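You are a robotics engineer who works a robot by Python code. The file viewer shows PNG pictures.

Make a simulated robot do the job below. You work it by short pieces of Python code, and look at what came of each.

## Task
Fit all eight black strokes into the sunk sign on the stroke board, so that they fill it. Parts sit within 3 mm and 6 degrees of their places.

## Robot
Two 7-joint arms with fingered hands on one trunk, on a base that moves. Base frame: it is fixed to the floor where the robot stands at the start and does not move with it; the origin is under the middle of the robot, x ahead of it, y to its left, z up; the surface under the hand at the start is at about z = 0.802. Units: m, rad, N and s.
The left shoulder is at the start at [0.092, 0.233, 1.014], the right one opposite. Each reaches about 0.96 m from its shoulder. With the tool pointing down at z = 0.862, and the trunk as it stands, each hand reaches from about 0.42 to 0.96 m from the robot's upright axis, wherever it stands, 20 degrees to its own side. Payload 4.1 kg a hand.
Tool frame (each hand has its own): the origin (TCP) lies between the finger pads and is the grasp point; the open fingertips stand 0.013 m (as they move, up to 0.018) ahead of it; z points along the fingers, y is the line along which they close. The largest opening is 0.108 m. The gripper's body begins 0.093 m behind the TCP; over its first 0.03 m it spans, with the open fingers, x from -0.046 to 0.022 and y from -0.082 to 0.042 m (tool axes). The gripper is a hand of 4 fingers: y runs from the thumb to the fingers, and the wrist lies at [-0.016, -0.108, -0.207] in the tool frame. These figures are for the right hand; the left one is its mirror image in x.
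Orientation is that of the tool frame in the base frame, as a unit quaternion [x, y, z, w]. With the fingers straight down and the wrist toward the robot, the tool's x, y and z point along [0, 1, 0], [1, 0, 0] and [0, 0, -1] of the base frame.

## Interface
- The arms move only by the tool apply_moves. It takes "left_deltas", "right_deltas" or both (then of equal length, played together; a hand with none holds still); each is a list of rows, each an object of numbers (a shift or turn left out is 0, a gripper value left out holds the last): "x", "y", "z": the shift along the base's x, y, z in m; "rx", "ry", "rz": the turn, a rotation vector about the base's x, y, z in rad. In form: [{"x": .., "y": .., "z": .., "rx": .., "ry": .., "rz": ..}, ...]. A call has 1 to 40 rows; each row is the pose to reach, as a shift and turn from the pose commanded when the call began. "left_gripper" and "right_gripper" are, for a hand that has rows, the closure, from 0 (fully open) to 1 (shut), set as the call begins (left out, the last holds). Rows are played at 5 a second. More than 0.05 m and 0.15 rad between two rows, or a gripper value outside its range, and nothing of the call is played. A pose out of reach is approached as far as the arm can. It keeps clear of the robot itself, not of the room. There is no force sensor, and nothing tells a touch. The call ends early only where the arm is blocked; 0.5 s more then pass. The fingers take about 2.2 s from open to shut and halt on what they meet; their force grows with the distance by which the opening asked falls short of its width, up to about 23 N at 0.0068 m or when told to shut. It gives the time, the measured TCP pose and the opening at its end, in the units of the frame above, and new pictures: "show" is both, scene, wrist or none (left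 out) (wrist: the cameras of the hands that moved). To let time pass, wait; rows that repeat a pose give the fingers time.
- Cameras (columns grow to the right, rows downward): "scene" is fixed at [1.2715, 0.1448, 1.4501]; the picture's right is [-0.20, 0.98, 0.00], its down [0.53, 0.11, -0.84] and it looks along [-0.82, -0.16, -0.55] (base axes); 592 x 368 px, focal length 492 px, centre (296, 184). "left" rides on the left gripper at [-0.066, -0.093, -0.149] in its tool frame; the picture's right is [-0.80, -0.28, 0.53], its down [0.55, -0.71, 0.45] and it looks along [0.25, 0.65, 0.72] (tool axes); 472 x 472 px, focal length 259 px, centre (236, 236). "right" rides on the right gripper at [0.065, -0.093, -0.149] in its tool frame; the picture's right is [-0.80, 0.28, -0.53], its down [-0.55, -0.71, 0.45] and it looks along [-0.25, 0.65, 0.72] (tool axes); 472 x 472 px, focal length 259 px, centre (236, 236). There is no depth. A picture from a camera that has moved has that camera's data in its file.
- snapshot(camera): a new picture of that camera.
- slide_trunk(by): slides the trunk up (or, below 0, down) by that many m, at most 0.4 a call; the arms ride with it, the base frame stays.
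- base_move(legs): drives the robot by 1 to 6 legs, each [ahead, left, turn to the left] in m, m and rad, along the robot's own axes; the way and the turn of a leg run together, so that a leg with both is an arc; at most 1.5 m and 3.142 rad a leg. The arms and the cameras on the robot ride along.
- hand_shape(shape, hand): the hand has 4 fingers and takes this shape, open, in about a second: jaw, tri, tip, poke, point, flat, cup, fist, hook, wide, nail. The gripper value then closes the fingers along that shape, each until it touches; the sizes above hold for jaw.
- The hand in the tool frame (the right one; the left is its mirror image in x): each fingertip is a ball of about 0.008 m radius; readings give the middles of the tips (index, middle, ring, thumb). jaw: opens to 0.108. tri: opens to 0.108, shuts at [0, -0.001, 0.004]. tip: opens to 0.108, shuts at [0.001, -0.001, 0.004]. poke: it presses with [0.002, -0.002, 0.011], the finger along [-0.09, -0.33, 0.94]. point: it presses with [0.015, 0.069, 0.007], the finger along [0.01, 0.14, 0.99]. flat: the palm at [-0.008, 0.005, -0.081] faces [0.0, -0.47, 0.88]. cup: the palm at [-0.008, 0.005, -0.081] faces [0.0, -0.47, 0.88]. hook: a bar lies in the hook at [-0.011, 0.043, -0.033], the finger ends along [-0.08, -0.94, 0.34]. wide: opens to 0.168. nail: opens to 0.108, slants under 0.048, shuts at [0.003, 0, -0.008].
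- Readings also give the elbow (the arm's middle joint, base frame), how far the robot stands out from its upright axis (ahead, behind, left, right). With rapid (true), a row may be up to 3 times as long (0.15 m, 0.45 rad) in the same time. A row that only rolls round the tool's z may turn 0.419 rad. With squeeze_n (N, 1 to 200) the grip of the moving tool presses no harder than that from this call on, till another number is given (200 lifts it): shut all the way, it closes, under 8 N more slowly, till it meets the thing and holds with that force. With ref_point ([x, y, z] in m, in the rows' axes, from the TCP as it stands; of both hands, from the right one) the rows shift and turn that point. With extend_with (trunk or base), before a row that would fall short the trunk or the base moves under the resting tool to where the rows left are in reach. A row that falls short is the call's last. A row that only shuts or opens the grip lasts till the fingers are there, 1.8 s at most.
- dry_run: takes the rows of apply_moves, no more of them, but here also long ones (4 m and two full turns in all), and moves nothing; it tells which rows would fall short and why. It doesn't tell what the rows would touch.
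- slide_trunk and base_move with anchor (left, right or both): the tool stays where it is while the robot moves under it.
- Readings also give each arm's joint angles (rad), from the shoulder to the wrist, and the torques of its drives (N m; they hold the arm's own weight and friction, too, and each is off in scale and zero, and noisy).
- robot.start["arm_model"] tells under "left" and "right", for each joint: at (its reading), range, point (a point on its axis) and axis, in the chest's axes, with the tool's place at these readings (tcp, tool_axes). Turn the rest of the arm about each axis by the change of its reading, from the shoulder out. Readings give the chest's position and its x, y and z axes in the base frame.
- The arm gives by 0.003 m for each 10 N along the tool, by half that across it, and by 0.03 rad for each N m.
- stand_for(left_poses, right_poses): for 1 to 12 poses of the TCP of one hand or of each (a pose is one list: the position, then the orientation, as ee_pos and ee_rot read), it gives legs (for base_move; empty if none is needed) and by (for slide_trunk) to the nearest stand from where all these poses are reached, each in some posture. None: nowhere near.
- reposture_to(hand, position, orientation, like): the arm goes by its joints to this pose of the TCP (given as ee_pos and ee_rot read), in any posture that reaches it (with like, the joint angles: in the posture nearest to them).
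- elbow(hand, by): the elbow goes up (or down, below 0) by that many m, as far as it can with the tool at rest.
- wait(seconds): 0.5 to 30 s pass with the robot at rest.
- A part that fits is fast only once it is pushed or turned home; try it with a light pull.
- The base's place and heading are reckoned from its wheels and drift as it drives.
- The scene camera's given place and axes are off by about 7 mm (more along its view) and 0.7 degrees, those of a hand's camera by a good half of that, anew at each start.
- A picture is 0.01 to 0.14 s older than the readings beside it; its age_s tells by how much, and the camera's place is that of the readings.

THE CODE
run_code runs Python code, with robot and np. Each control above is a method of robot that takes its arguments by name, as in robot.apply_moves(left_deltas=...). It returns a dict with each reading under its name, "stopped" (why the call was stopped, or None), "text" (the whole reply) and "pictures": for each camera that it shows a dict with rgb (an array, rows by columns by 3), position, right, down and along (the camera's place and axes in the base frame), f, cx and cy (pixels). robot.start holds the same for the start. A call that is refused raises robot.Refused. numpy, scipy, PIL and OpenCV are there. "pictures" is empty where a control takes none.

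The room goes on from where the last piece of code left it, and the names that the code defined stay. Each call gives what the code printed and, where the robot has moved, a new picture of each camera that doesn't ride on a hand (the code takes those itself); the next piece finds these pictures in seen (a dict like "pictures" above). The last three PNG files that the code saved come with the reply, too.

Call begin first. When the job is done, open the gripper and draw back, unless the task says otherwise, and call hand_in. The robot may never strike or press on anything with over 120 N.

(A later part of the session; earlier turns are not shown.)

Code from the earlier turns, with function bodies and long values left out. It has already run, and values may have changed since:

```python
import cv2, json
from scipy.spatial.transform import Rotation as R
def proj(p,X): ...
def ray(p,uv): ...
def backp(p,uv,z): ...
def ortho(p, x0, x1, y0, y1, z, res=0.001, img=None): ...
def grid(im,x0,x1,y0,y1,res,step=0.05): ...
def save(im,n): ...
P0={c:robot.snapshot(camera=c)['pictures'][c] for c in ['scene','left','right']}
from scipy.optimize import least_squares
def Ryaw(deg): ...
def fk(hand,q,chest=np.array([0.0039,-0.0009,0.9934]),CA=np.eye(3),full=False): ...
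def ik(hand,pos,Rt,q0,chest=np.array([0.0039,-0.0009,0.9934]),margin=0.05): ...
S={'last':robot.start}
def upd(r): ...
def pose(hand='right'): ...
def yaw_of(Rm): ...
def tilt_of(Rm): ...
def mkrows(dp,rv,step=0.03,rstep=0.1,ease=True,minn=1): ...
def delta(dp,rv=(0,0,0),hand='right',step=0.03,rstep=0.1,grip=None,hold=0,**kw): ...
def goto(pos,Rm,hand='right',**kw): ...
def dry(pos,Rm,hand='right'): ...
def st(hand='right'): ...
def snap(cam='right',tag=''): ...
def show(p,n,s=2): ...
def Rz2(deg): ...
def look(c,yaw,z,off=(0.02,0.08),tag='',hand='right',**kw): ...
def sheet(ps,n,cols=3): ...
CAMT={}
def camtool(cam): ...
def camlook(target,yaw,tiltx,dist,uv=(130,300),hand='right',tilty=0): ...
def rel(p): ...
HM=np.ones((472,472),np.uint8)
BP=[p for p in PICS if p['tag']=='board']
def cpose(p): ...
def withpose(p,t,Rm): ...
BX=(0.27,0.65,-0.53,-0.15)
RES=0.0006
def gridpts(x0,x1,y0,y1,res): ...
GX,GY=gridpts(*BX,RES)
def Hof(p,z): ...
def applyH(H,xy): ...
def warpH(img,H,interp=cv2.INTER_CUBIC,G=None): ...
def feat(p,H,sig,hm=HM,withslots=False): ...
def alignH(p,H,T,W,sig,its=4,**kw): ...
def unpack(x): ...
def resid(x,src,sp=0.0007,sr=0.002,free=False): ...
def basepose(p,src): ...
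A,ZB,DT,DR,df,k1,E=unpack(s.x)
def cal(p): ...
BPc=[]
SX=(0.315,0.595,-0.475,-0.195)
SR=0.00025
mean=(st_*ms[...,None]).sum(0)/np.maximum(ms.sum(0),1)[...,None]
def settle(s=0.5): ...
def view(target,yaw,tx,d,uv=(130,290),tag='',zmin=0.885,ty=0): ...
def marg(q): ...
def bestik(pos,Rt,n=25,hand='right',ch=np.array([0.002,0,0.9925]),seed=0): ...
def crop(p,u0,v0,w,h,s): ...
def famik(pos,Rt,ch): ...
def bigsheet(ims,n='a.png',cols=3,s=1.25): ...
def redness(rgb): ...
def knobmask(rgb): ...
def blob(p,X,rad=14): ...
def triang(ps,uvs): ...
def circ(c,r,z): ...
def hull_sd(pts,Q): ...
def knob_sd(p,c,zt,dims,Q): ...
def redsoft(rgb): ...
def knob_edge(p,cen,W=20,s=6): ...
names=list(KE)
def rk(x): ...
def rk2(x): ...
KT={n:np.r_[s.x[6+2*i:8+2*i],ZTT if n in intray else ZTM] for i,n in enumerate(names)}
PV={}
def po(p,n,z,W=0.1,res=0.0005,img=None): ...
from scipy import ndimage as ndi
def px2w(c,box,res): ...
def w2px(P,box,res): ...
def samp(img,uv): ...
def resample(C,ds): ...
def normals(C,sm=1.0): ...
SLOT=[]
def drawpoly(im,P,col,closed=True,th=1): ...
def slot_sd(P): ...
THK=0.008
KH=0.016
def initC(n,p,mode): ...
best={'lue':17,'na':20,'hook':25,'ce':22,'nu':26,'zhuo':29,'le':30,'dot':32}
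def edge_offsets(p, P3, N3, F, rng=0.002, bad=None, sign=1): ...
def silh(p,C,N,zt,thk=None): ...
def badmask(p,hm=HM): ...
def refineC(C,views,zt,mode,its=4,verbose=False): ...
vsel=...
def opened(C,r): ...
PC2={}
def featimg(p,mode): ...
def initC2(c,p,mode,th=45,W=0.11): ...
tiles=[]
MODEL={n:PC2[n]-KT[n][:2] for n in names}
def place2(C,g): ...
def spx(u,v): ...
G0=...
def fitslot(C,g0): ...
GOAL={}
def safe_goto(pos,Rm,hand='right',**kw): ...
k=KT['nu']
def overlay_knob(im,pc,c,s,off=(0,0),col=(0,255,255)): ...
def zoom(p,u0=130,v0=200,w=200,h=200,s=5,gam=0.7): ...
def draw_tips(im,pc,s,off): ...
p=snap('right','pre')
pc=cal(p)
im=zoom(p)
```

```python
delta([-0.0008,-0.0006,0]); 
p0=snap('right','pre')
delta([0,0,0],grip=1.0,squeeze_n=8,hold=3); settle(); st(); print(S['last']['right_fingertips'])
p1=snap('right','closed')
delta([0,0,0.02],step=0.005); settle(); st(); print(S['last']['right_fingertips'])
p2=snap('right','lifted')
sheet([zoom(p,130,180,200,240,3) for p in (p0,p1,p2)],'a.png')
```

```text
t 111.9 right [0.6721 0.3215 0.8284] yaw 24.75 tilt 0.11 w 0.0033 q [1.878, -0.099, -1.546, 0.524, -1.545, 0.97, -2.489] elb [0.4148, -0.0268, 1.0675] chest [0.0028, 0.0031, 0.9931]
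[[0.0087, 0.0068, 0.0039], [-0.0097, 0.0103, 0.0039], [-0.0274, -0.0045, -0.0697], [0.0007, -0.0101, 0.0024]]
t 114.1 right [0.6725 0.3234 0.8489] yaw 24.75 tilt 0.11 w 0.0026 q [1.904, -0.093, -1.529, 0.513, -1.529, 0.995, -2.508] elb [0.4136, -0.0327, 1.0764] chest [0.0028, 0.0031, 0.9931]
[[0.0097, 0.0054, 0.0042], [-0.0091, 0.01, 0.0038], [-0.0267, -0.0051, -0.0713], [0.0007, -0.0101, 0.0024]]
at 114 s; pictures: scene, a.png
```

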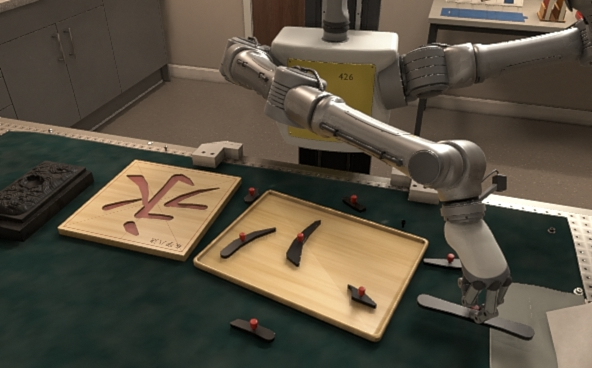

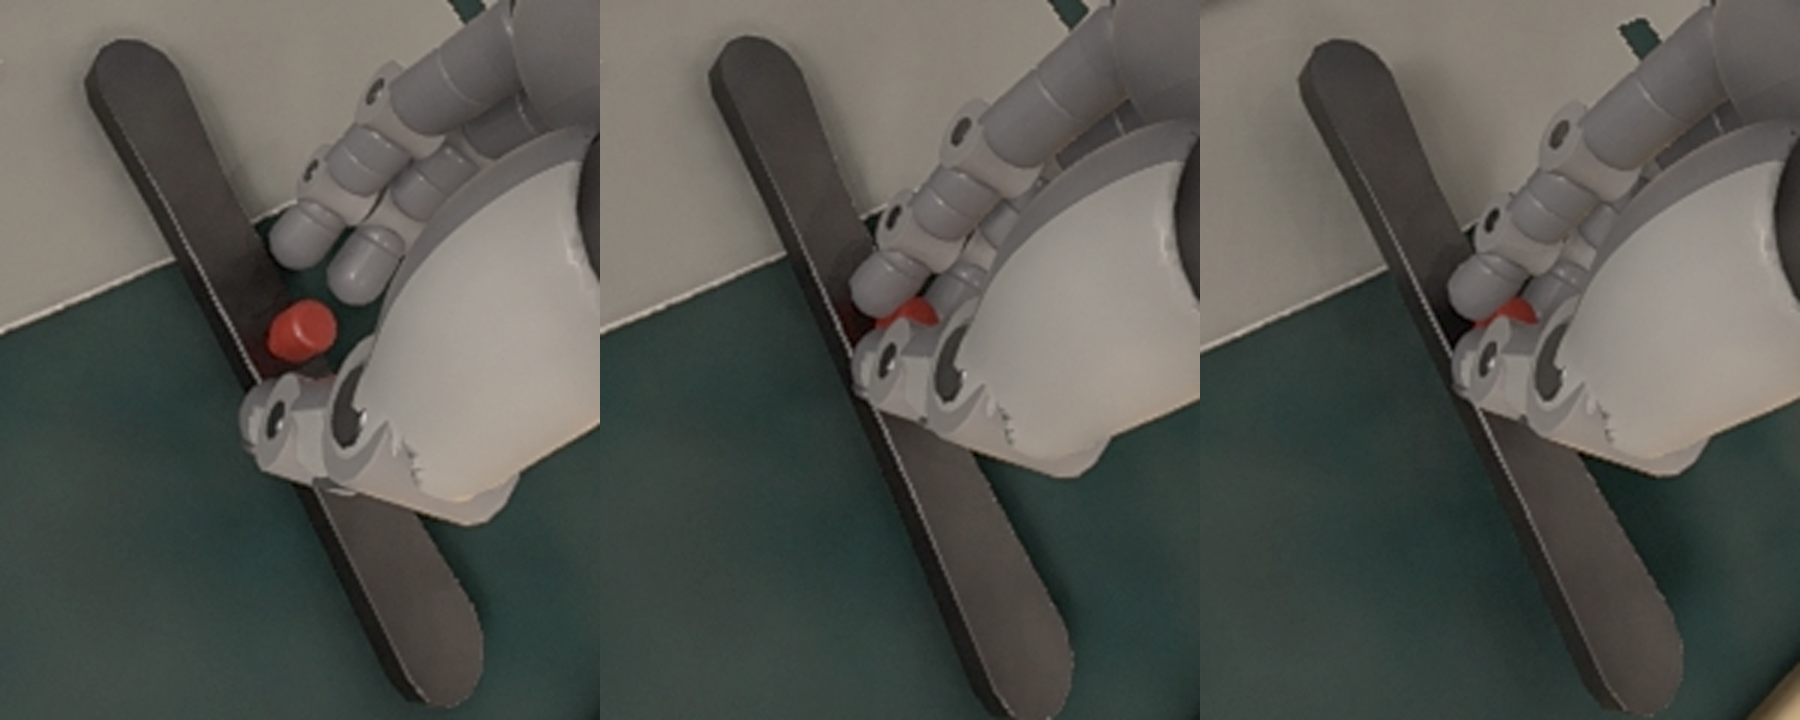

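```python
# scene camera calibration from knob centres and the board's outline
ps0=P0['scene']; 
def sblob(p,X):
    uv=proj(p,X); u,v=np.round(uv).astype(int); w=np.clip(redsoft(p['rgb'])[v-9:v+10,u-9:u+10]-20,0,40)
    yy,xx=np.mgrid[v-9:v+10,u-9:u+10]; return np.array([(w*xx).sum(),(w*yy).sum()])/w.sum()+0.5
KC={n:KT[n]-[0,0,0.006] for n in names}
so=np.array([sblob(ps0,KC[n]) for n in names]); print(so-proj(ps0,np.array([KC[n] for n in names])))
def perturb(p,x):
    t,Rm=cpose(p); return withpose(p,t+x[:3],R.from_rotvec(x[3:6]).as_matrix()@Rm)
# board template in the final world frame
FM=[feat(p,Hof(p,ZB),1.6) for p in BPc]; nB=sum(m*1. for F,m in FM)
Lm=[];Mm=[]
for p in BPc:
    H=Hof(p,ZB); Lm.append(warpH(p['rgb'].astype(np.float32),H)); Mm.append(warpH(np.pad(HM[2:-2,2:-2],2),H,cv2.INTER_NEAREST)>0)
Lm=np.array(Lm);Mm=np.array(Mm); BM=(Lm*Mm[...,None]).sum(0)/np.maximum(Mm.sum(0),1)[...,None]; BMv=Mm.sum(0)>0
# board edge lines
def line_fit(c0,dirn,nrm,L=0.12):
    s_=np.linspace(-L,L,60); P=c0+s_[:,None]*dirn; t=np.arange(-0.006,0.006,0.0001)
    prof=samp(cv2.GaussianBlur(BM[...,0].astype(np.float32),(0,0),0.7),w2px(P[:,None]+nrm*t[None,:,None],BX,RES)); g=-np.gradient(prof,axis=1); w=np.clip(g-0.5*g.max(1,keepdims=True),0,None); o=(w*t).sum(1)/w.sum(1)
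    a=np.polyfit(s_,o,1); return c0+nrm*a[1],dirn+nrm*a[0],np.std(o-np.polyval(a,s_))
ex,ey=Rz2(-5.8)@[1,0],Rz2(-5.8)@[0,1]; bc2=np.array([0.455,-0.3365])
Ls=[line_fit(bc2+ex*0.1435,ey,ex),line_fit(bc2+ey*0.1435,ex,ey),line_fit(bc2-ex*0.1435,ey,-ex),line_fit(bc2-ey*0.1435,ex,-ey)]
BC=[]
for i in range(4):
    a,b=Ls[i],Ls[(i+1)%4]; t=np.linalg.solve(np.stack([a[1],-b[1]],1),b[0]-a[0]); BC.append(a[0]+t[0]*a[1]); print(BC[-1],a[2])
BC=np.array(BC); print(np.linalg.norm(BC-np.roll(BC,1,0),axis=1))
s=least_squares(lambda x:np.r_[(proj(perturb(ps0,x),np.array([KC[n] for n in names]))-so).ravel()/0.3,x[:3]/0.008,x[3:]/0.012],np.zeros(6),x_scale=1e-3); XS=s.x; print(XS,s.fun[:16]*0.3)
psc=perturb(ps0,XS)
im=crop(ps0,50,150,200,130,7)
for C in SLOT+[BC]: drawpoly(im,(proj(psc,np.c_[C,np.full(len(C),ZB)])-(50,150))*7-0.5,(0,255,255))
save(im,'a.png')
```

```text
[[-0.1355 -1.5876]
 [-1.0893 -2.0191]
 [ 0.0079 -1.5693]
 [-0.3307 -2.0347]
 [-1.5593 -1.9586]
 [-2.0553 -1.618 ]
 [-2.2411 -2.381 ]
 [-0.8866 -2.4236]]
[ 0.614 -0.207] 4.21212166263933e-05
[ 0.3257 -0.1777] 0.0002537206889695474
[ 0.2963 -0.4659] 3.828410416436714e-05
[ 0.5847 -0.4953] 4.283712060561587e-05
[0.2898 0.2898 0.2897 0.2899]
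[ 0.0025  0.004   0.0059 -0.0001 -0.0063  0.0017] [-0.0507 -0.0752  0.2947  0.3293 -0.2817 -0.221  -0.3557  0.2437  0.1198 -0.1268  0.2678 -0.2638 -0.2501  0.1141  0.2558  0.0192]
at 114 s; pictures: a.png
```

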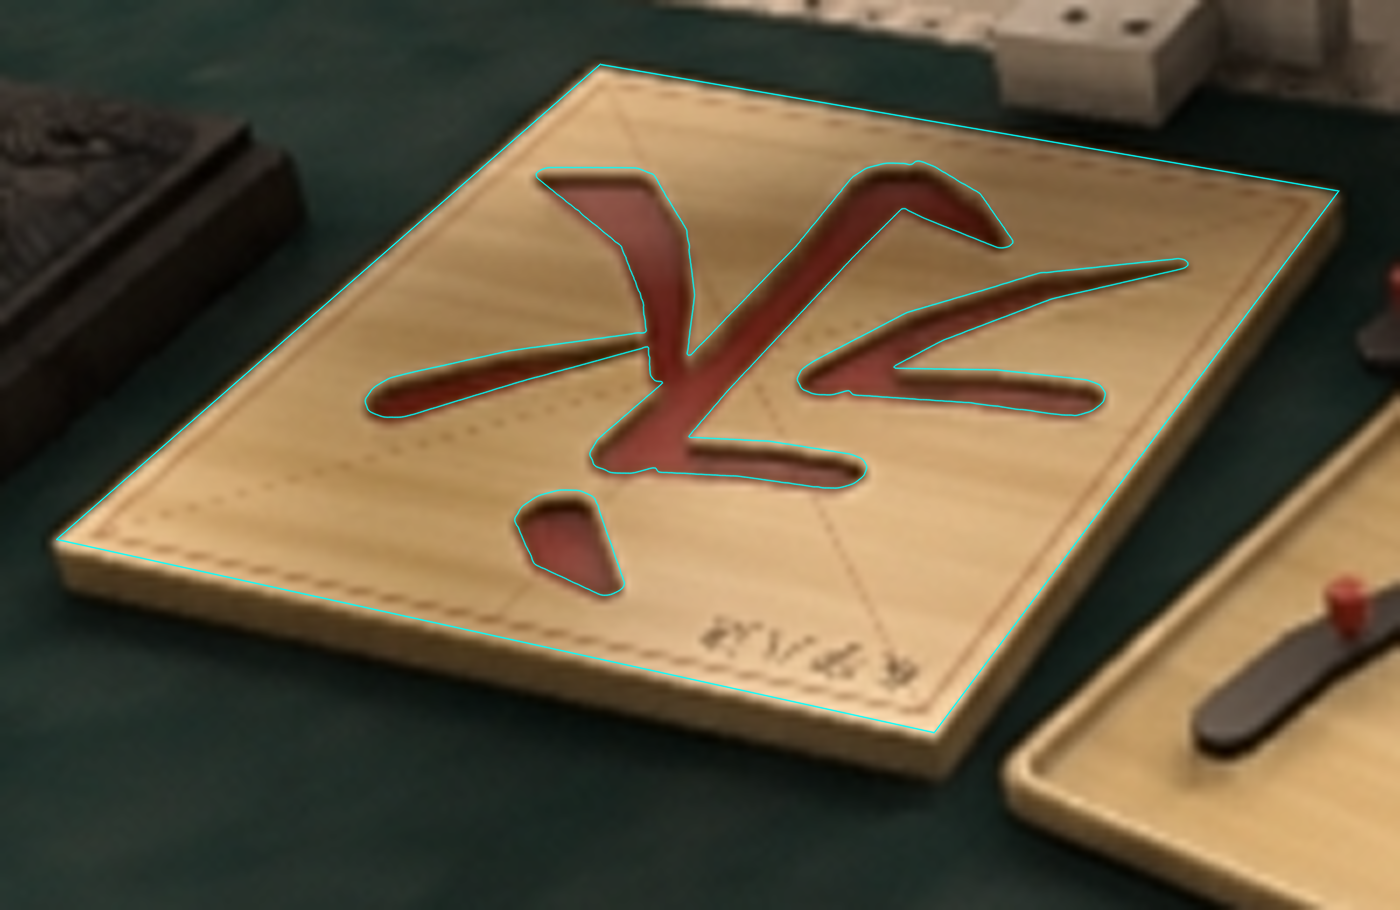

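```python
CL=0.0006
def sdgrad(P,h=0.0004):
    g=np.stack([slot_sd(P+[h,0])-slot_sd(P-[h,0]),slot_sd(P+[0,h])-slot_sd(P-[0,h])],1); return g/(np.linalg.norm(g,axis=1,keepdims=True)+1e-12)
def snapmodel(C):
    C=C.copy()
    for it in range(6):
        N=normals(C,4); d=slot_sd(C); g=sdgrad(C); ok=((-g*N).sum(1)>0.8)&(np.abs(d-CL)<0.0025)
        ok=ndi.binary_erosion(np.r_[ok[-5:],ok,ok[:5]],iterations=1)[5:-5]
        C[ok]+=((CL-d)[:,None]*g)[ok]; C=resample(ndi.gaussian_filter1d(C,0.6,axis=0,mode='wrap'),0.0007)
    N=normals(C,2); ok=((-sdgrad(C)*N).sum(1)>0.9)&(np.abs(slot_sd(C)-CL)<0.0003)
    return C,ok
MG={};MOK={};GP={}
for n in names:
    C,ok=snapmodel(place2(MODEL[n],GOAL[n])); GP[n]=GOAL[n][:2].copy(); MG[n]=C-GP[n]; MOK[n]=ok
# piece pose: t = knob axis at the top face, Rp = rotation (identity = as seated)
def piece_pts(p,C,t,Rp):
    N=normals(C,1.5); cam=Rp.T@(p['position']-t); facing=((cam[:2]-C)*N).sum(1)>0
    L=np.c_[C,np.where(facing,-THK,0)]; graz=np.abs(((cam[:2]-C)*N).sum(1))
    return L,np.c_[N,np.zeros(len(N))],facing
def draw_piece(im,p,C,t,Rp,s,off,col=(0,255,255)):
    L,N,f=piece_pts(p,C,t,Rp); drawpoly(im,(proj(p,L@Rp.T+t)-off)*s-0.5,col)
def sil_visible(p,C,t,Rp,L,N):
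    # keep only points that lie on the outer silhouette
    top=proj(p,np.c_[C,np.zeros(len(C))]@Rp.T+t); bot=proj(p,np.c_[C,np.full(len(C),-THK)]@Rp.T+t)
    o=np.minimum(top.min(0),bot.min(0))-5; sz=(np.maximum(top.max(0),bot.max(0))+5-o); s=4
    m=np.zeros((int(sz[1]*s),int(sz[0]*s)),np.uint8)
    for a in np.linspace(0,1,9): cv2.fillPoly(m,[np.round(((top*a+bot*(1-a))-o)*s).astype(np.int32)],1)
    q=proj(p,(L+N*0.0015)@Rp.T+t); return samp(m.astype(np.float32),(q-o)*s)<0.3
def fit_piece(views,C,t,Rp,prior=None,its=6,rng0=0.004,use=None,sig=None,verbose=False,rng1=0.0015):
    # views: list of (picture, feature image, bad mask, weight); prior: (t0,R0,sd[6])
    for it in range(its):
        rng=max(rng1,rng0*0.6**it); Js=[];es=[];ws=[];info=[]
        for p,F,bad,wv in views:
            L,N,f=piece_pts(p,C,t,Rp); P=L@Rp.T+t; Nw=N@Rp.T
            sc=np.linalg.norm(P.mean(0)-p['position'])/p['f']/0.0008
            off,g=edge_offsets(p,P,Nw,F,rng*max(1,sc*0.7),bad)
            g=g*sil_visible(p,C,t,Rp,L,N)
            if use is not None: g=g*use
            if (g>0).sum()<5: info.append(None); continue
            w=np.clip(g/np.percentile(g[g>0],75),0,1)**2; w[g<0.25*np.percentile(g[g>0],75)]=0
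            d=P-p['position']; Tn=np.cross(Rp[:,2],Nw); m=np.cross(Tn,d); m/=(m*Nw).sum(1,keepdims=True)   # plane normal, scaled so m.N=1
            J=np.c_[m,np.cross(P-t,m),np.ones(len(P))*sc]; mn=np.linalg.norm(m,axis=1)
            Js.append(J/mn[:,None]); es.append(off/mn); ws.append(w*wv/sc**2); info.append((P,off,w))
        J=np.vstack(Js);e=np.concatenate(es);w=np.concatenate(ws); x=np.zeros(7)
        for k in range(5):
            ww=w/(1+((e-J@x)/max(0.0002,rng*0.15))**2)/(0.0005**2)
            Hh=J.T@(J*ww[:,None]); b=J.T@(e*ww)
            Hh[6,6]+=1/0.00015**2
            if prior is not None:
                t0,Rq,sd=prior; Hh[:6,:6]+=np.diag(1/np.array(sd)**2); b[:6]+=np.r_[t0-t,R.from_matrix(Rq@Rp.T).as_rotvec()]/np.array(sd)**2
            x=np.linalg.solve(Hh,b)
        t=t+x[:3]; Rp=R.from_rotvec(x[3:6]).as_matrix()@Rp
    res=e-J@x; sd=np.sqrt(np.diag(np.linalg.inv(Hh)))
    if verbose: print('  fit n',[None if i is None else int((i[2]>0.2).sum()) for i in info],'mad %.2f mm'%(1000*np.median(np.abs(res[w>0.02]))),'grow %.2f'%(x[6]*1000),'sd mm',np.round(sd[:3]*1000,2),'deg',np.round(np.degrees(sd[3:6]),2))
    return t,Rp,info
def Rzz(d): return R.from_euler('z',d,degrees=True).as_matrix()
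def eul(Rp): return R.from_matrix(Rp).as_euler('xyz',degrees=True)
def featR(p): return np.log(p['rgb'][...,0].astype(np.float32)+25)*80
delta([0,0,0.05],step=0.015)
safe_goto([0.545,0.075,0.90],Ryaw(-35),step=0.02,rstep=0.07)
safe_goto([0.545,0.075,0.86],Ryaw(-61),step=0.015,rstep=0.07); settle(); st(); print(S['last']['right_fingertips'])
p=cal(snap('right','hold')); ps=perturb(snap('scene'),XS)
show(p,'a.png'); save(crop(ps,250,170,180,140,6),'b.png')
```

```text
t 123.4 right [0.5447 0.0745 0.8589] yaw -61.04 tilt 0.11 w 0.0037 q [2.124, 0.291, -1.805, 1.382, -1.349, 1.653, -0.73] elb [0.4163, -0.1423, 1.2005] chest [0.0039, 0.0025, 0.9929]
[[0.0097, 0.0054, 0.0042], [-0.0096, 0.01, 0.0041], [-0.0267, -0.0051, -0.0713], [0.0007, -0.0101, 0.0024]]
at 123 s; pictures: scene, a.png, b.png
```

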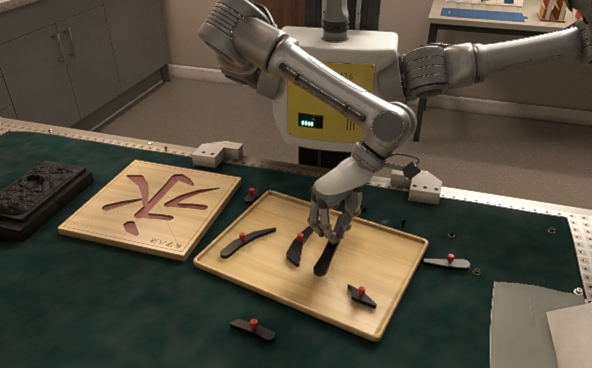

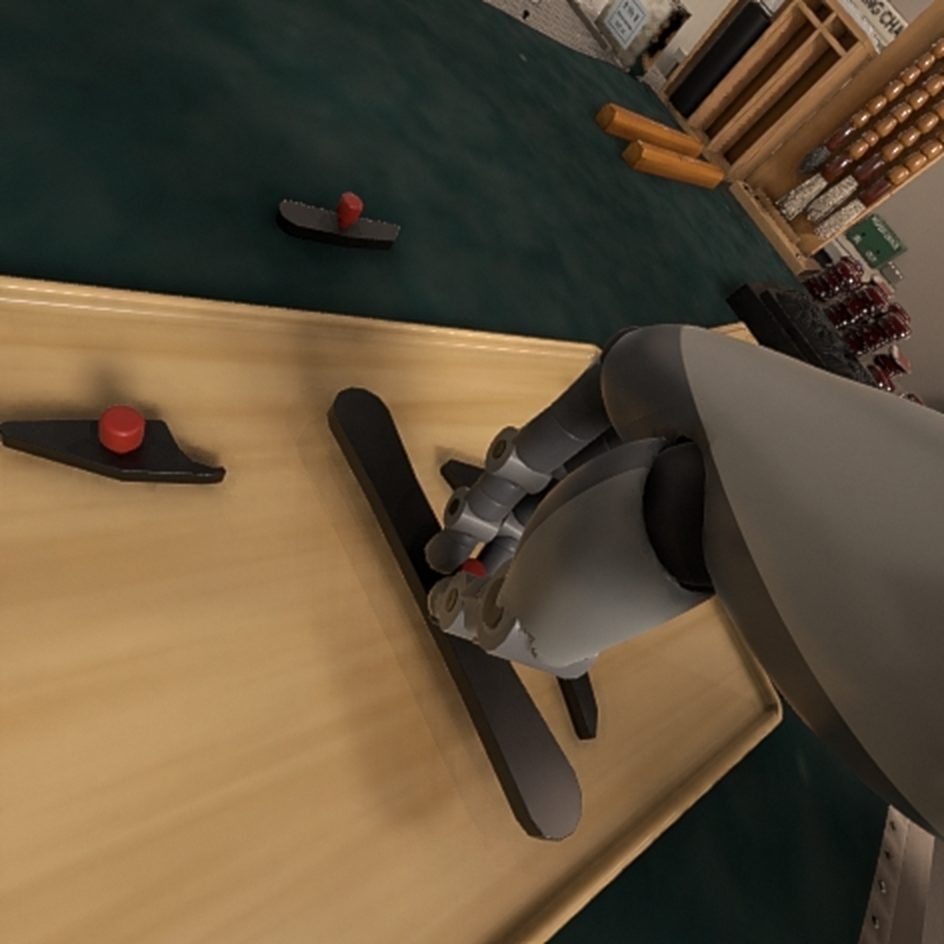

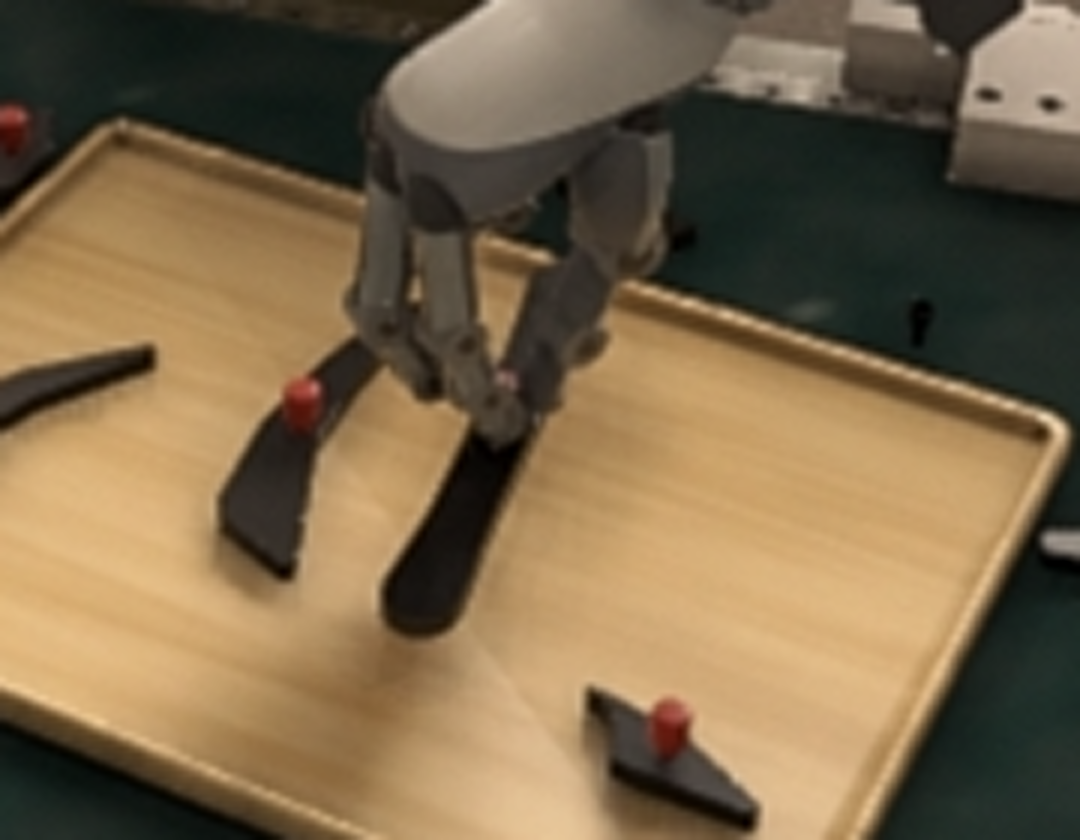

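```python
HMC=np.ones((472,472),np.uint8)
cv2.fillPoly(HMC,[np.array([(472,196),(345,157),(302,160),(292,184),(262,205),(245,210),(238,238),(222,245),(217,262),(209,272),(210,286),(214,290),(210,298),(213,312),(222,320),(281,342),(300,337),(345,314),(362,302),(420,385),(472,428)])],0)
def badheld(p): return (HMC==0)
tp,tR=pose()
t0=tp+[0,0,-0.016]; Rq=Rzz(0)
t,Rp,info=fit_piece([(p,featR(p),badheld(p),1)],MG['nu'],t0,Rq,prior=(t0,Rq,[0.003,0.003,0.002,0.1,0.1,0.1]),its=12,rng0=0.012,verbose=True)
print('knob in tool',tR.T@(t+Rp[:,2]*0.011-tp),'piece eul',eul(Rp),'up in tool',tR.T@Rp[:,2])
im=zoom(p,130,170,200,270,4); draw_piece(im,p,MG['nu'],t,Rp,4,(130,170)); save(im,'a.png')
im=crop(ps,250,170,180,140,6); draw_piece(im,ps,MG['nu'],t,Rp,6,(250,170)); save(im,'b.png')
```

```text
fit n [419] mad 0.05 mm grow -0.10 sd mm [0.4  0.29 0.32] deg [1.37 0.49 0.31]
knob in tool [0.0021 0.001  0.0035] piece eul [ 0.8221  1.9499 -3.8181] up in tool [ 0.0228  0.031  -0.9993]
at 123 s; pictures: a.png, b.png
```

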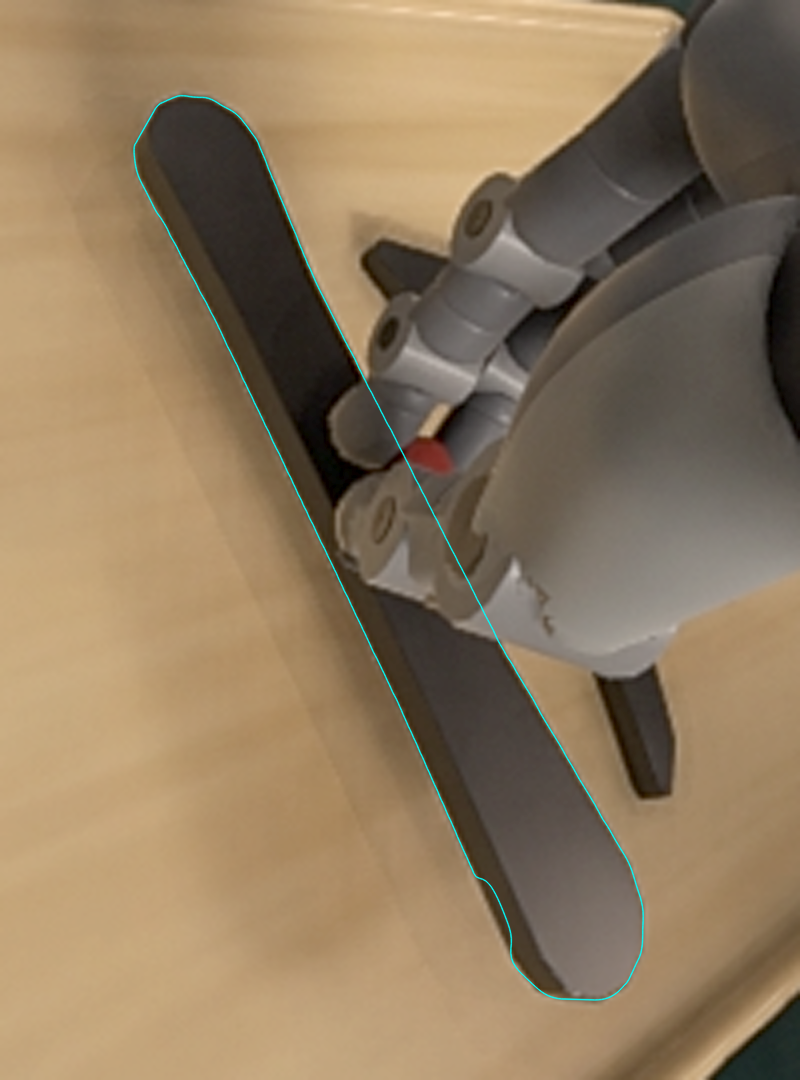

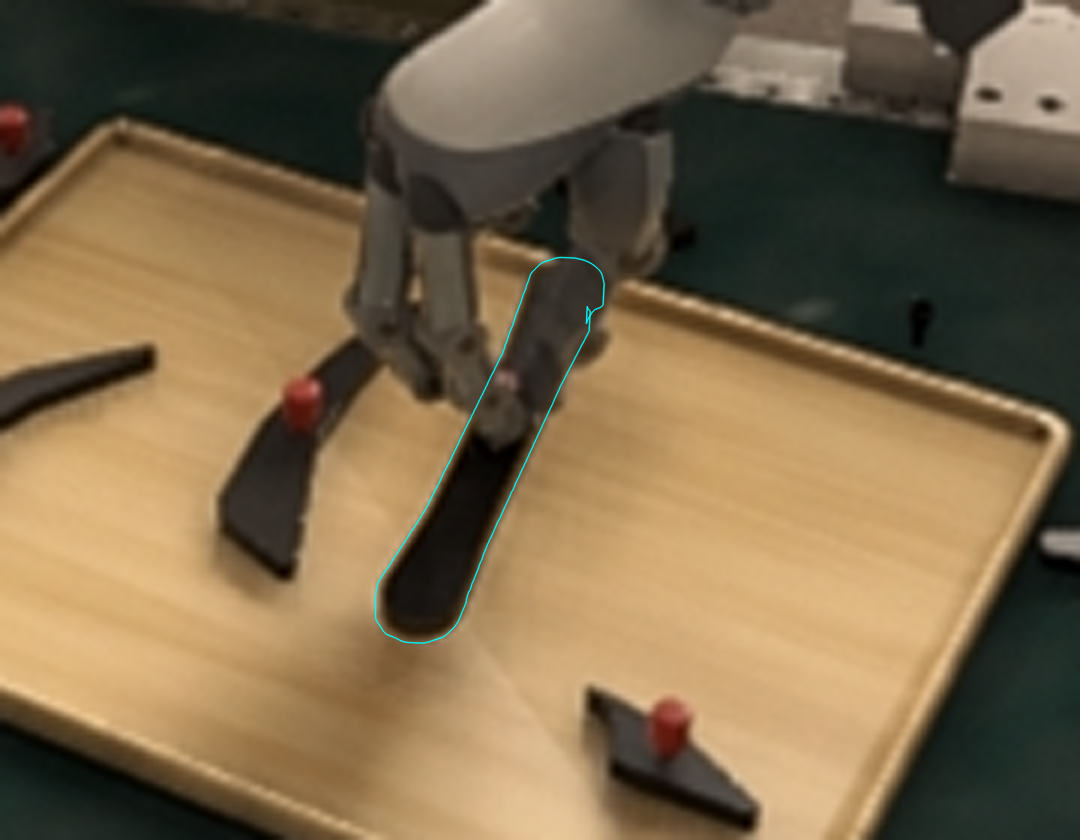

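```python
# exposure-normalised template
Lg=np.log(np.clip(Lm[...,1],0,255)+40)
GXY=np.stack([GX,GY],-1)
inSX=(GX>SX[0])&(GX<SX[1])&(GY>SX[2])&(GY<SX[3])
slotd=np.where(inSX,slot_sd(GXY),-0.02)
bd=np.min([((GXY-BC[i])@(lambda d:np.array([-d[1],d[0]])/np.linalg.norm(d))(BC[(i+1)%4]-BC[i])) for i in range(4)],0)
print(bd.max(),bd.min())
def nconv(L,mf,s): return cv2.GaussianBlur(L*mf,(0,0),s)/(cv2.GaussianBlur(mf,(0,0),s)+1e-5)
base_ok=(slotd<-0.003)&(bd>-0.008)
low=[nconv(Lg[i].astype(np.float32),(Mm[i]&(slotd<-0.005)&(bd>0.004)).astype(np.float32),25) for i in range(len(BPc))]
wv=np.array([cv2.GaussianBlur(cv2.erode(Mm[i].astype(np.uint8),np.ones((15,15))).astype(np.float32),(0,0),3)*Mm[i]+1e-4*Mm[i] for i in range(len(BPc))])
TL=(((Lg-np.array(low))*wv).sum(0)/(wv.sum(0)+1e-9)+np.log(140)).astype(np.float32); TLv=base_ok&(Mm.sum(0)>0)
SEATED={}
def occl_mask(p,held=None,hm=None):
    m=(HMC if hm is None else hm).copy(); m[:3]=0;m[-3:]=0;m[:,:3]=0;m[:,-3:]=0
    o=np.zeros_like(m)
    items=[(MG[n],np.r_[GP[n],ZB+0.003],np.eye(3)) for n in SEATED]+([held] if held is not None else [])
    for C,t,Rp in items:
        for dz in (0,-THK/2,-THK): cv2.fillPoly(o,[np.round(proj(p,np.c_[C,np.full(len(C),dz)]@Rp.T+t)).astype(np.int32)],1)
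        cv2.fillConvexPoly(o,cv2.convexHull(np.round(proj(p,np.r_[circ(t,0.007,t[2]),circ(t,0.007,t[2]+0.017)])).astype(np.int32)),1)
    m[cv2.dilate(o,np.ones((7,7)))>0]=0
    return m
def localize(p,m,sp=0.001,sr=0.003,sigs=(4,2.5,1.6,1.6),verbose=True,edges=True):
    Li=np.log(p['rgb'][...,1].astype(np.float32)+40); xt=np.zeros(6); q=p
    ok0=TLv.copy()
    if not edges: ok0&=bd>0.002
    else:
        for i in range(4):   # drop outer edges whose side face is in view
            d=BC[(i+1)%4]-BC[i]; nn=np.array([-d[1],d[0]])/np.linalg.norm(d)
            if (p['position'][:2]-BC[i])@nn<0.005: ok0&=((GXY-BC[i])@nn)>0.002
    for sig in sigs:
        for it in range(2):
            H=Hof(q,ZB); L=warpH(Li,H); dep=(np.dstack([GX,GY,np.full_like(GX,ZB)])-q['position'])@q['along']
            mm=(warpH(m,H,cv2.INTER_NEAREST)>0)&ok0&(dep>0.05); mf=mm.astype(np.float32)
            F=nconv(L,mf,sig)-nconv(L,mf,3*sig); T=nconv(TL,mf,sig)-nconv(TL,mf,3*sig)
            mm=cv2.erode(mm.astype(np.uint8),np.ones((5,5)))>0; mm[1::2]=0; mm[:,1::2]=0
            gy_,gx_=np.gradient((F+T)/2); a=-gy_[mm]/RES; b=-gx_[mm]/RES
            P=np.stack([GX[mm],GY[mm],np.full(mm.sum(),ZB)],1); d=P-q['position']
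            g3=np.stack([a,b,-(a*d[:,0]+b*d[:,1])/d[:,2]],1)
            J=np.c_[-g3,-np.cross(d,g3),-T[mm]]; e=(T-F)[mm]
            w=1/(1+(e/0.008)**2)/(1+(a*a+b*b)/15.**2)/0.012**2
            Hh=J.T@(J*w[:,None]); bb=J.T@(e*w); pr=1/np.r_[[sp]*3,[sr]*3]**2
            Hh[:6,:6]+=np.diag(pr); bb[:6]-=pr*xt
            xt=xt+np.linalg.solve(Hh,bb)[:6]; q=perturb(p,xt)
    if verbose: print('  loc',np.round(xt[:3]*1000,2),'mm',np.round(xt[3:]*1000,1),'mrad n',mm.sum(),'rms %.4f'%np.std(e),'corr %.2f'%np.corrcoef(F[mm],T[mm])[0,1],'sd',np.round(np.sqrt(np.diag(np.linalg.inv(Hh)))[:6]*1000,2))
    return q
for i in (1,4,6): 
    q=localize(cal(BP[i]),occl_mask(BP[i],hm=HM)); print((q['position']-BPc[i]['position'])*1000)
# in-hand pose in the camera frame
def to_cam(p,t,Rp): tc,Rc=cpose(p); return Rc.T@(t-tc),Rc.T@Rp
def from_cam(p,ih): tc,Rc=cpose(p); return tc+Rc@ih[0],Rc@ih[1]
IH=to_cam(p,t,Rp)
def move_piece(t,Rp,tg,Rg,check=True,**kw):
    dR=R.from_matrix(Rg@Rp.T); tp,tR=pose(); new=tg+dR.apply(tp-t)
    if check:
        tx=dry(new,dR.as_matrix()@tR)['text']
        if not tx.startswith('every'): print(tx[:500]); raise RuntimeError('reach')
    return delta(new-tp,dR.as_rotvec(),**kw)
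delta([0,0,0.04],step=0.015)
pp=cal(snap('right')); t,Rp=from_cam(pp,IH)
move_piece(t,Rp,np.r_[GP['nu'],0.885],np.eye(3),step=0.02); settle(); st()
```

```text
0.14465571091847726 -0.06820860180954749
  loc [ 0.06  0.58 -0.28] mm [0.  0.7 0.7] mrad n 34115 rms 0.0084 corr 0.99 sd [0.13 0.14 0.08 0.36 0.35 0.17]
[-0.0206 -0.0327 -0.0598]
  loc [-0.21  0.33  0.24] mm [-1.2  0.7  0. ] mrad n 29151 rms 0.0080 corr 0.99 sd [0.12 0.13 0.07 0.35 0.39 0.19]
[ 0.0344  0.0985 -0.0518]
  loc [-0.16  0.23 -0.36] mm [-0.7  1.4  0.9] mrad n 22963 rms 0.0084 corr 0.99 sd [0.12 0.17 0.09 0.49 0.44 0.31]
[0.0708 0.068  0.0026]
t 130.7 right [ 0.4274 -0.3378  0.8991] yaw -57.12 tilt 2.04 w 0.0025 q [2.25, 1.529, -2.011, 2.363, -1.724, 1.632, -1.007] elb [0.2161, -0.5406, 1.2168] chest [0.0019, 0.0009, 0.9928]
at 131 s; pictures: scene
```

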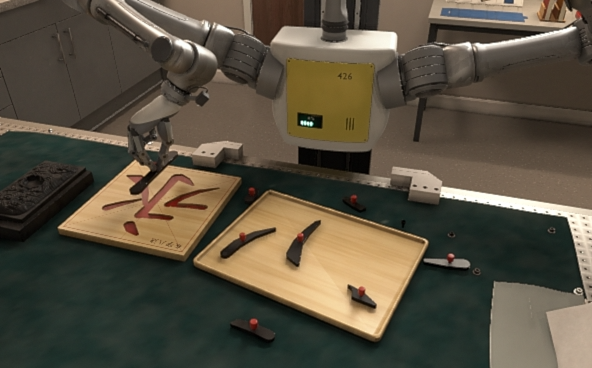

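```python
def featG(p): return p['rgb'][...,1].astype(np.float32)
def rim_terms(p,bad=None,rng=0.003,nearonly=False):
    P=np.vstack([np.c_[C[::2],np.full(len(C[::2]),ZB)] for C in SLOT]); N=np.vstack([np.c_[normals(C,3)[::2],np.zeros(len(C[::2]))] for C in SLOT])
    off,g=edge_offsets(p,P,N,featG(p),rng,bad)
    near=((p['position']-P)*N).sum(1)>0
    if nearonly: g=g*near
    d=P-p['position']; Tn=np.cross([0,0,1.],N); m=np.cross(Tn,d); m/=(m*N).sum(1,keepdims=True)
    return P,N,off,g,m,near
for it in range(4):
    q=perturb(ps0,XS); P,N,off,g,m,near=rim_terms(q,rng=0.005)
    mn=np.linalg.norm(m,axis=1); d=P-q['position']; J=np.c_[-m,-np.cross(d,m),np.ones(len(P))*near,np.ones(len(P))*~near]/mn[:,None]; e=off/mn
    w=np.clip(g/np.percentile(g,60),0,1)**2/(1+(e/0.0006)**2)/0.001**2
    def kf(x): return np.r_[(proj(perturb(ps0,x),np.array([KC[n] for n in names]))-so).ravel()/0.4,x[:3]/0.008,x[3:]/0.012]
    Jk=np.stack([(kf(XS+d_)-kf(XS))/1e-5 for d_ in np.eye(6)*1e-5],1); Jk=np.c_[Jk,np.zeros((len(Jk),2))]
    x=np.linalg.solve(J.T@(J*w[:,None])+Jk.T@Jk,J.T@(e*w)-Jk.T@kf(XS)); XS=XS+x[:6]; print(XS,x[6:]*1000,np.median(np.abs(e-J@x)[g>0])*1000)
def fit_piece(views,C,t,Rp,prior=None,its=6,rng0=0.004,use=None,verbose=False,rng1=0.0015):
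    nv=len(views)
    for it in range(its):
        rng=max(rng1,rng0*0.6**it); Js=[];es=[];ws=[];info=[];gs=[]
        for iv,(p,F,bad,wv) in enumerate(views):
            L,N,f=piece_pts(p,C,t,Rp); P=L@Rp.T+t; Nw=N@Rp.T
            sc=np.linalg.norm(P.mean(0)-p['position'])/p['f']/0.0008; gs.append(0.00015 if p['cam']=='right' else 0.0006)
            off,g=edge_offsets(p,P,Nw,F,rng*max(1,sc*0.9),bad)
            g=g*sil_visible(p,C,t,Rp,L,N)
            if use is not None: g=g*use
            if (g>0).sum()<5: info.append(None); continue
            w=np.clip(g/np.percentile(g[g>0],75),0,1)**2; w[g<0.3*np.percentile(g[g>0],75)]=0
            d=P-p['position']; Tn=np.cross(Rp[:,2],Nw); m=np.cross(Tn,d); m/=(m*Nw).sum(1,keepdims=True); mn=np.linalg.norm(m,axis=1)
            Gc=np.zeros((len(P),nv)); Gc[:,iv]=mn
            Js.append(np.c_[m,np.cross(P-t,m),Gc]/mn[:,None]); es.append(off/mn); ws.append(w*wv/sc**2); info.append((P,off,w))
        J=np.vstack(Js);e=np.concatenate(es);w=np.concatenate(ws); x=np.zeros(6+nv)
        for k in range(5):
            ww=w/(1+((e-J@x)/max(0.0002,rng*0.15))**2)/(0.0004**2)
            Hh=J.T@(J*ww[:,None]); b=J.T@(e*ww)
            Hh[6:,6:]+=np.diag(1/np.array(gs)**2)
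            if prior is not None:
                t0,Rq,sd=prior; Hh[:6,:6]+=np.diag(1/np.array(sd)**2); b[:6]+=np.r_[t0-t,R.from_matrix(Rq@Rp.T).as_rotvec()]/np.array(sd)**2
            x=np.linalg.solve(Hh,b)
        t=t+x[:3]; Rp=R.from_rotvec(x[3:6]).as_matrix()@Rp
    res=e-J@x; sd=np.sqrt(np.diag(np.linalg.inv(Hh)))
    if verbose: print('  fit n',[None if i is None else int((i[2]>0.2).sum()) for i in info],'mad %.2f mm'%(1000*np.median(np.abs(res[w>0.02]))),'grow',np.round(x[6:]*1000,2),'sd mm',np.round(sd[:3]*1000,2),'deg',np.round(np.degrees(sd[3:6]),2))
    return t,Rp,info
def scene_bad(ps,pr):
    # hide the right hand: capsules from the fingertips up to the palm
    m=np.zeros(ps['rgb'].shape[:2],np.uint8); tp,tR=pr['tp'],pr['tR']
    ch=[[(0.009,0.007,0.004),(0.009,0.035,-0.03),(0.009,0.04,-0.08)],[(-0.009,0.01,0.004),(-0.009,0.035,-0.03),(-0.009,0.04,-0.08)],[(0,-0.01,0.002),(0,-0.03,-0.025),(-0.005,-0.05,-0.07)],[(-0.028,0.03,-0.05),(-0.028,0.03,-0.08),(-0.028,0,-0.07)]]
    for c in ch:
        X=np.array(c)@tR.T+tp; uv=proj(ps,X); r_=0.013*ps['f']/np.linalg.norm(tp-ps['position'])
        cv2.polylines(m,[np.round(uv).astype(np.int32)],False,1,int(2*r_+1))
    X=np.array([(x,y,z) for x in(-0.05,0.03) for y in (-0.08,0.05) for z in (-0.06,-0.2)])@tR.T+tp
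    cv2.fillConvexPoly(m,cv2.convexHull(np.round(proj(ps,X)).astype(np.int32)),1)
    return m>0
def featS(p): return p['rgb'][...,0].astype(np.float32)
def err_str(n,t,Rp):
    b=t-Rp[:,2]*THK; return 'bottom off mm %s  height %.2f  eul %s'%(np.round((b[:2]-GP[n])*1000,2),(b[2]-ZB)*1000,np.round(eul(Rp),2))
def measure(n,refit=True,scene=True,sd=(0.001,0.001,0.001,0.02,0.02,0.02),pic=True,verbose=True,rng0=0.003,fn='a.png'):
    global IH
    p=cal(snap('right','m_'+n)); t,Rp=from_cam(p,IH)
    q=localize(p,occl_mask(p,(MG[n],t,Rp)),verbose=verbose); t,Rp=from_cam(q,IH)
    if verbose: print('  rigid:',err_str(n,t,Rp))
    ps=perturb(snap('scene'),XS) if scene else None
    if refit:
        vs=[(q,featR(q),badheld(q),1)]+([(ps,featS(ps),scene_bad(ps,q),1)] if scene else [])
        t,Rp,info=fit_piece(vs,MG[n],t,Rp,prior=(t,Rp,sd),use=MOK[n],verbose=verbose,rng0=rng0); print('  fit:  ',err_str(n,t,Rp))
    if pic:
        im=zoom(q,120,170,220,270,4); draw_piece(im,q,MG[n],t,Rp,4,(120,170))
        for C in SLOT: drawpoly(im,(proj(q,np.c_[C,np.full(len(C),ZB)])-(120,170))*4-0.5,(255,255,0))
        if scene:
            u,v=np.round(proj(ps,t)).astype(int); o=(max(u-45,0),v-54); i2=crop(ps,o[0],o[1],90,108,10); draw_piece(i2,ps,MG[n],t,Rp,10,o); im=np.hstack([im,i2])
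        save(im,fn)
    S['m']=(q,ps,t,Rp); return q,t,Rp
q,t,Rp=measure('nu',scene=False)
q,t,Rp=measure('nu')
```

```text
[ 0.0027  0.0039  0.0052 -0.0014 -0.0054  0.0004] [-0.1463 -0.4254] 0.1926897430440981
[ 0.0024  0.0043  0.0049 -0.0022 -0.0054  0.0004] [-0.1169 -0.3566] 0.1931749237803331
[ 0.0023  0.0046  0.0048 -0.0026 -0.0053  0.0004] [-0.1218 -0.3215] 0.18177133390193373
[ 0.0023  0.0047  0.0047 -0.0028 -0.0053  0.0004] [-0.1239 -0.3138] 0.19164316228493297
  loc [-0.77  0.48  0.58] mm [-0.4  0.4 -1.2] mrad n 23344 rms 0.0118 corr 0.98 sd [0.09 0.09 0.06 0.29 0.24 0.18]
  rigid: bottom off mm [-1.81 -0.41]  height 56.88  eul [-0.02  0.22  0.01]
  fit n [339] mad 0.03 mm grow [-0.1] sd mm [0.32 0.33 0.45] deg [0.92 0.31 0.22]
  fit:   bottom off mm [-1.78 -0.35]  height 57.12  eul [ 0.28 -0.05  0.35]
  loc [-0.75  0.48  0.58] mm [-0.4  0.5 -1.3] mrad n 23343 rms 0.0121 corr 0.98 sd [0.09 0.09 0.06 0.29 0.24 0.18]
  rigid: bottom off mm [-1.8  -0.41]  height 56.87  eul [-0.02  0.23  0.  ]
  fit n [339, 233] mad 0.05 mm grow [-0.11 -0.39] sd mm [0.17 0.25 0.35] deg [0.89 0.25 0.17]
  fit:   bottom off mm [-2.01 -0.19]  height 57.30  eul [ 0.25 -0.22  0.46]
at 131 s; pictures: a.png
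```

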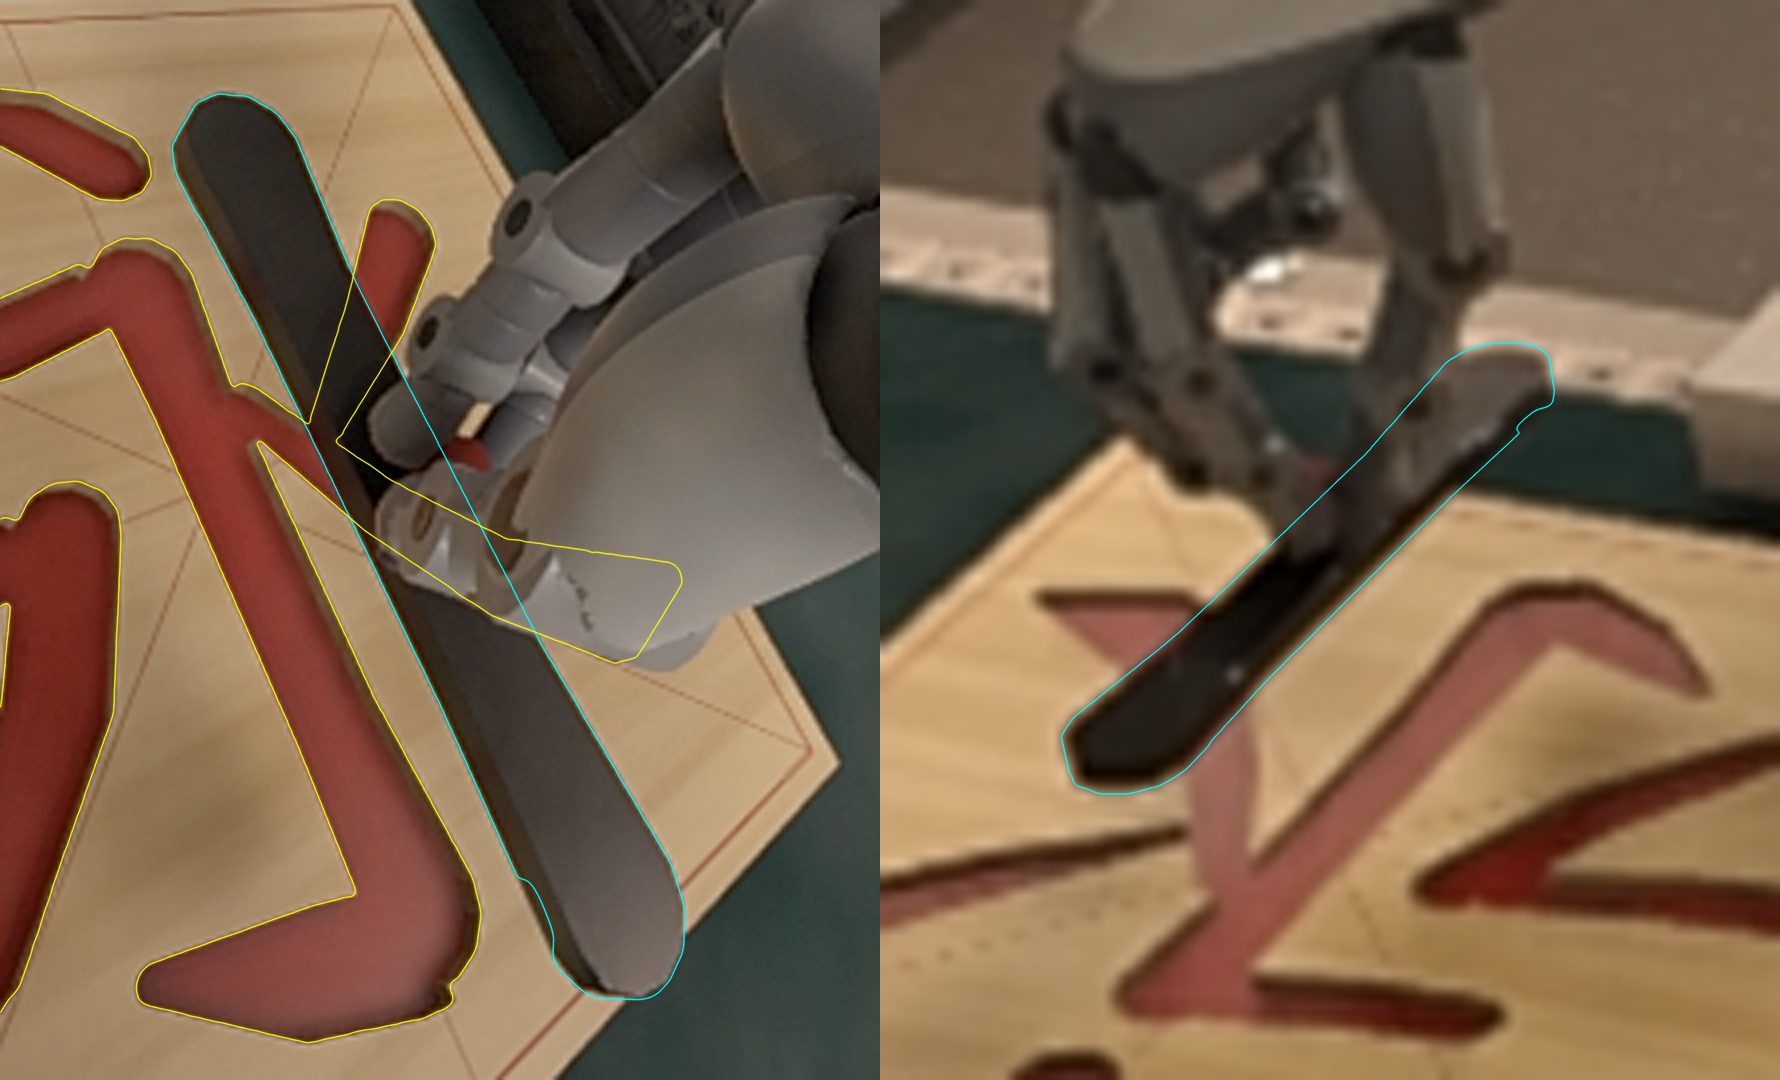

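```python
def servo(n,h,t,Rp,off=(0,0),step=0.01,dyaw=0,w=0.6,**kw):
    tg=np.r_[GP[n]+np.array(off),ZB+h+THK]
    move_piece(t,Rp,tg,Rzz(dyaw),step=step,**kw); settle(w)
IH=to_cam(q,t,Rp)
servo('nu',0.010,t,Rp); st(); q,t,Rp=measure('nu',pic=False); IH=to_cam(q,t,Rp)
servo('nu',0.0025,t,Rp,step=0.004); st(); q,t,Rp=measure('nu')
```

```text
t 133.2 right [ 0.4299 -0.3386  0.8524] yaw -57.70 tilt 1.95 w 0.0039 q [2.154, 1.463, -2.061, 2.389, -1.82, 1.566, -0.883] elb [0.2449, -0.5263, 1.206] chest [0.002, 0.001, 0.993]
  loc [-0.45  0.12 -0.17] mm [-1.3  0.1  0.2] mrad n 25898 rms 0.0151 corr 0.97 sd [0.07 0.07 0.05 0.25 0.2  0.19]
  rigid: bottom off mm [ 0.52 -0.27]  height 10.84  eul [ 0.16 -0.14 -0.06]
  fit n [214, 224] mad 0.07 mm grow [-0.11 -0.22] sd mm [0.23 0.19 0.23] deg [0.86 0.29 0.21]
  fit:   bottom off mm [ 0.3  -0.18]  height 10.77  eul [0.57 0.41 0.03]
t 135.4 right [ 0.4276 -0.3371  0.8437] yaw -57.70 tilt 2.45 w 0.0021 q [2.131, 1.442, -2.063, 2.4, -1.84, 1.564, -0.848] elb [0.2525, -0.5264, 1.2081] chest [0.002, 0.001, 0.993]
  loc [-0.23 -0.51  0.9 ] mm [-0.4  1.7 -0.9] mrad n 26547 rms 0.0154 corr 0.97 sd [0.07 0.07 0.05 0.24 0.18 0.19]
  rigid: bottom off mm [-0.76  0.4 ]  height 2.09  eul [0.03 0.35 0.01]
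  fit n [360, 227] mad 0.11 mm grow [0.47 0.02] sd mm [0.29 0.22 0.28] deg [0.91 0.32 0.23]
  fit:   bottom off mm [1.13 0.58]  height 1.58  eul [-1.35  3.83 -2.24]
at 135 s; pictures: scene, a.png
```

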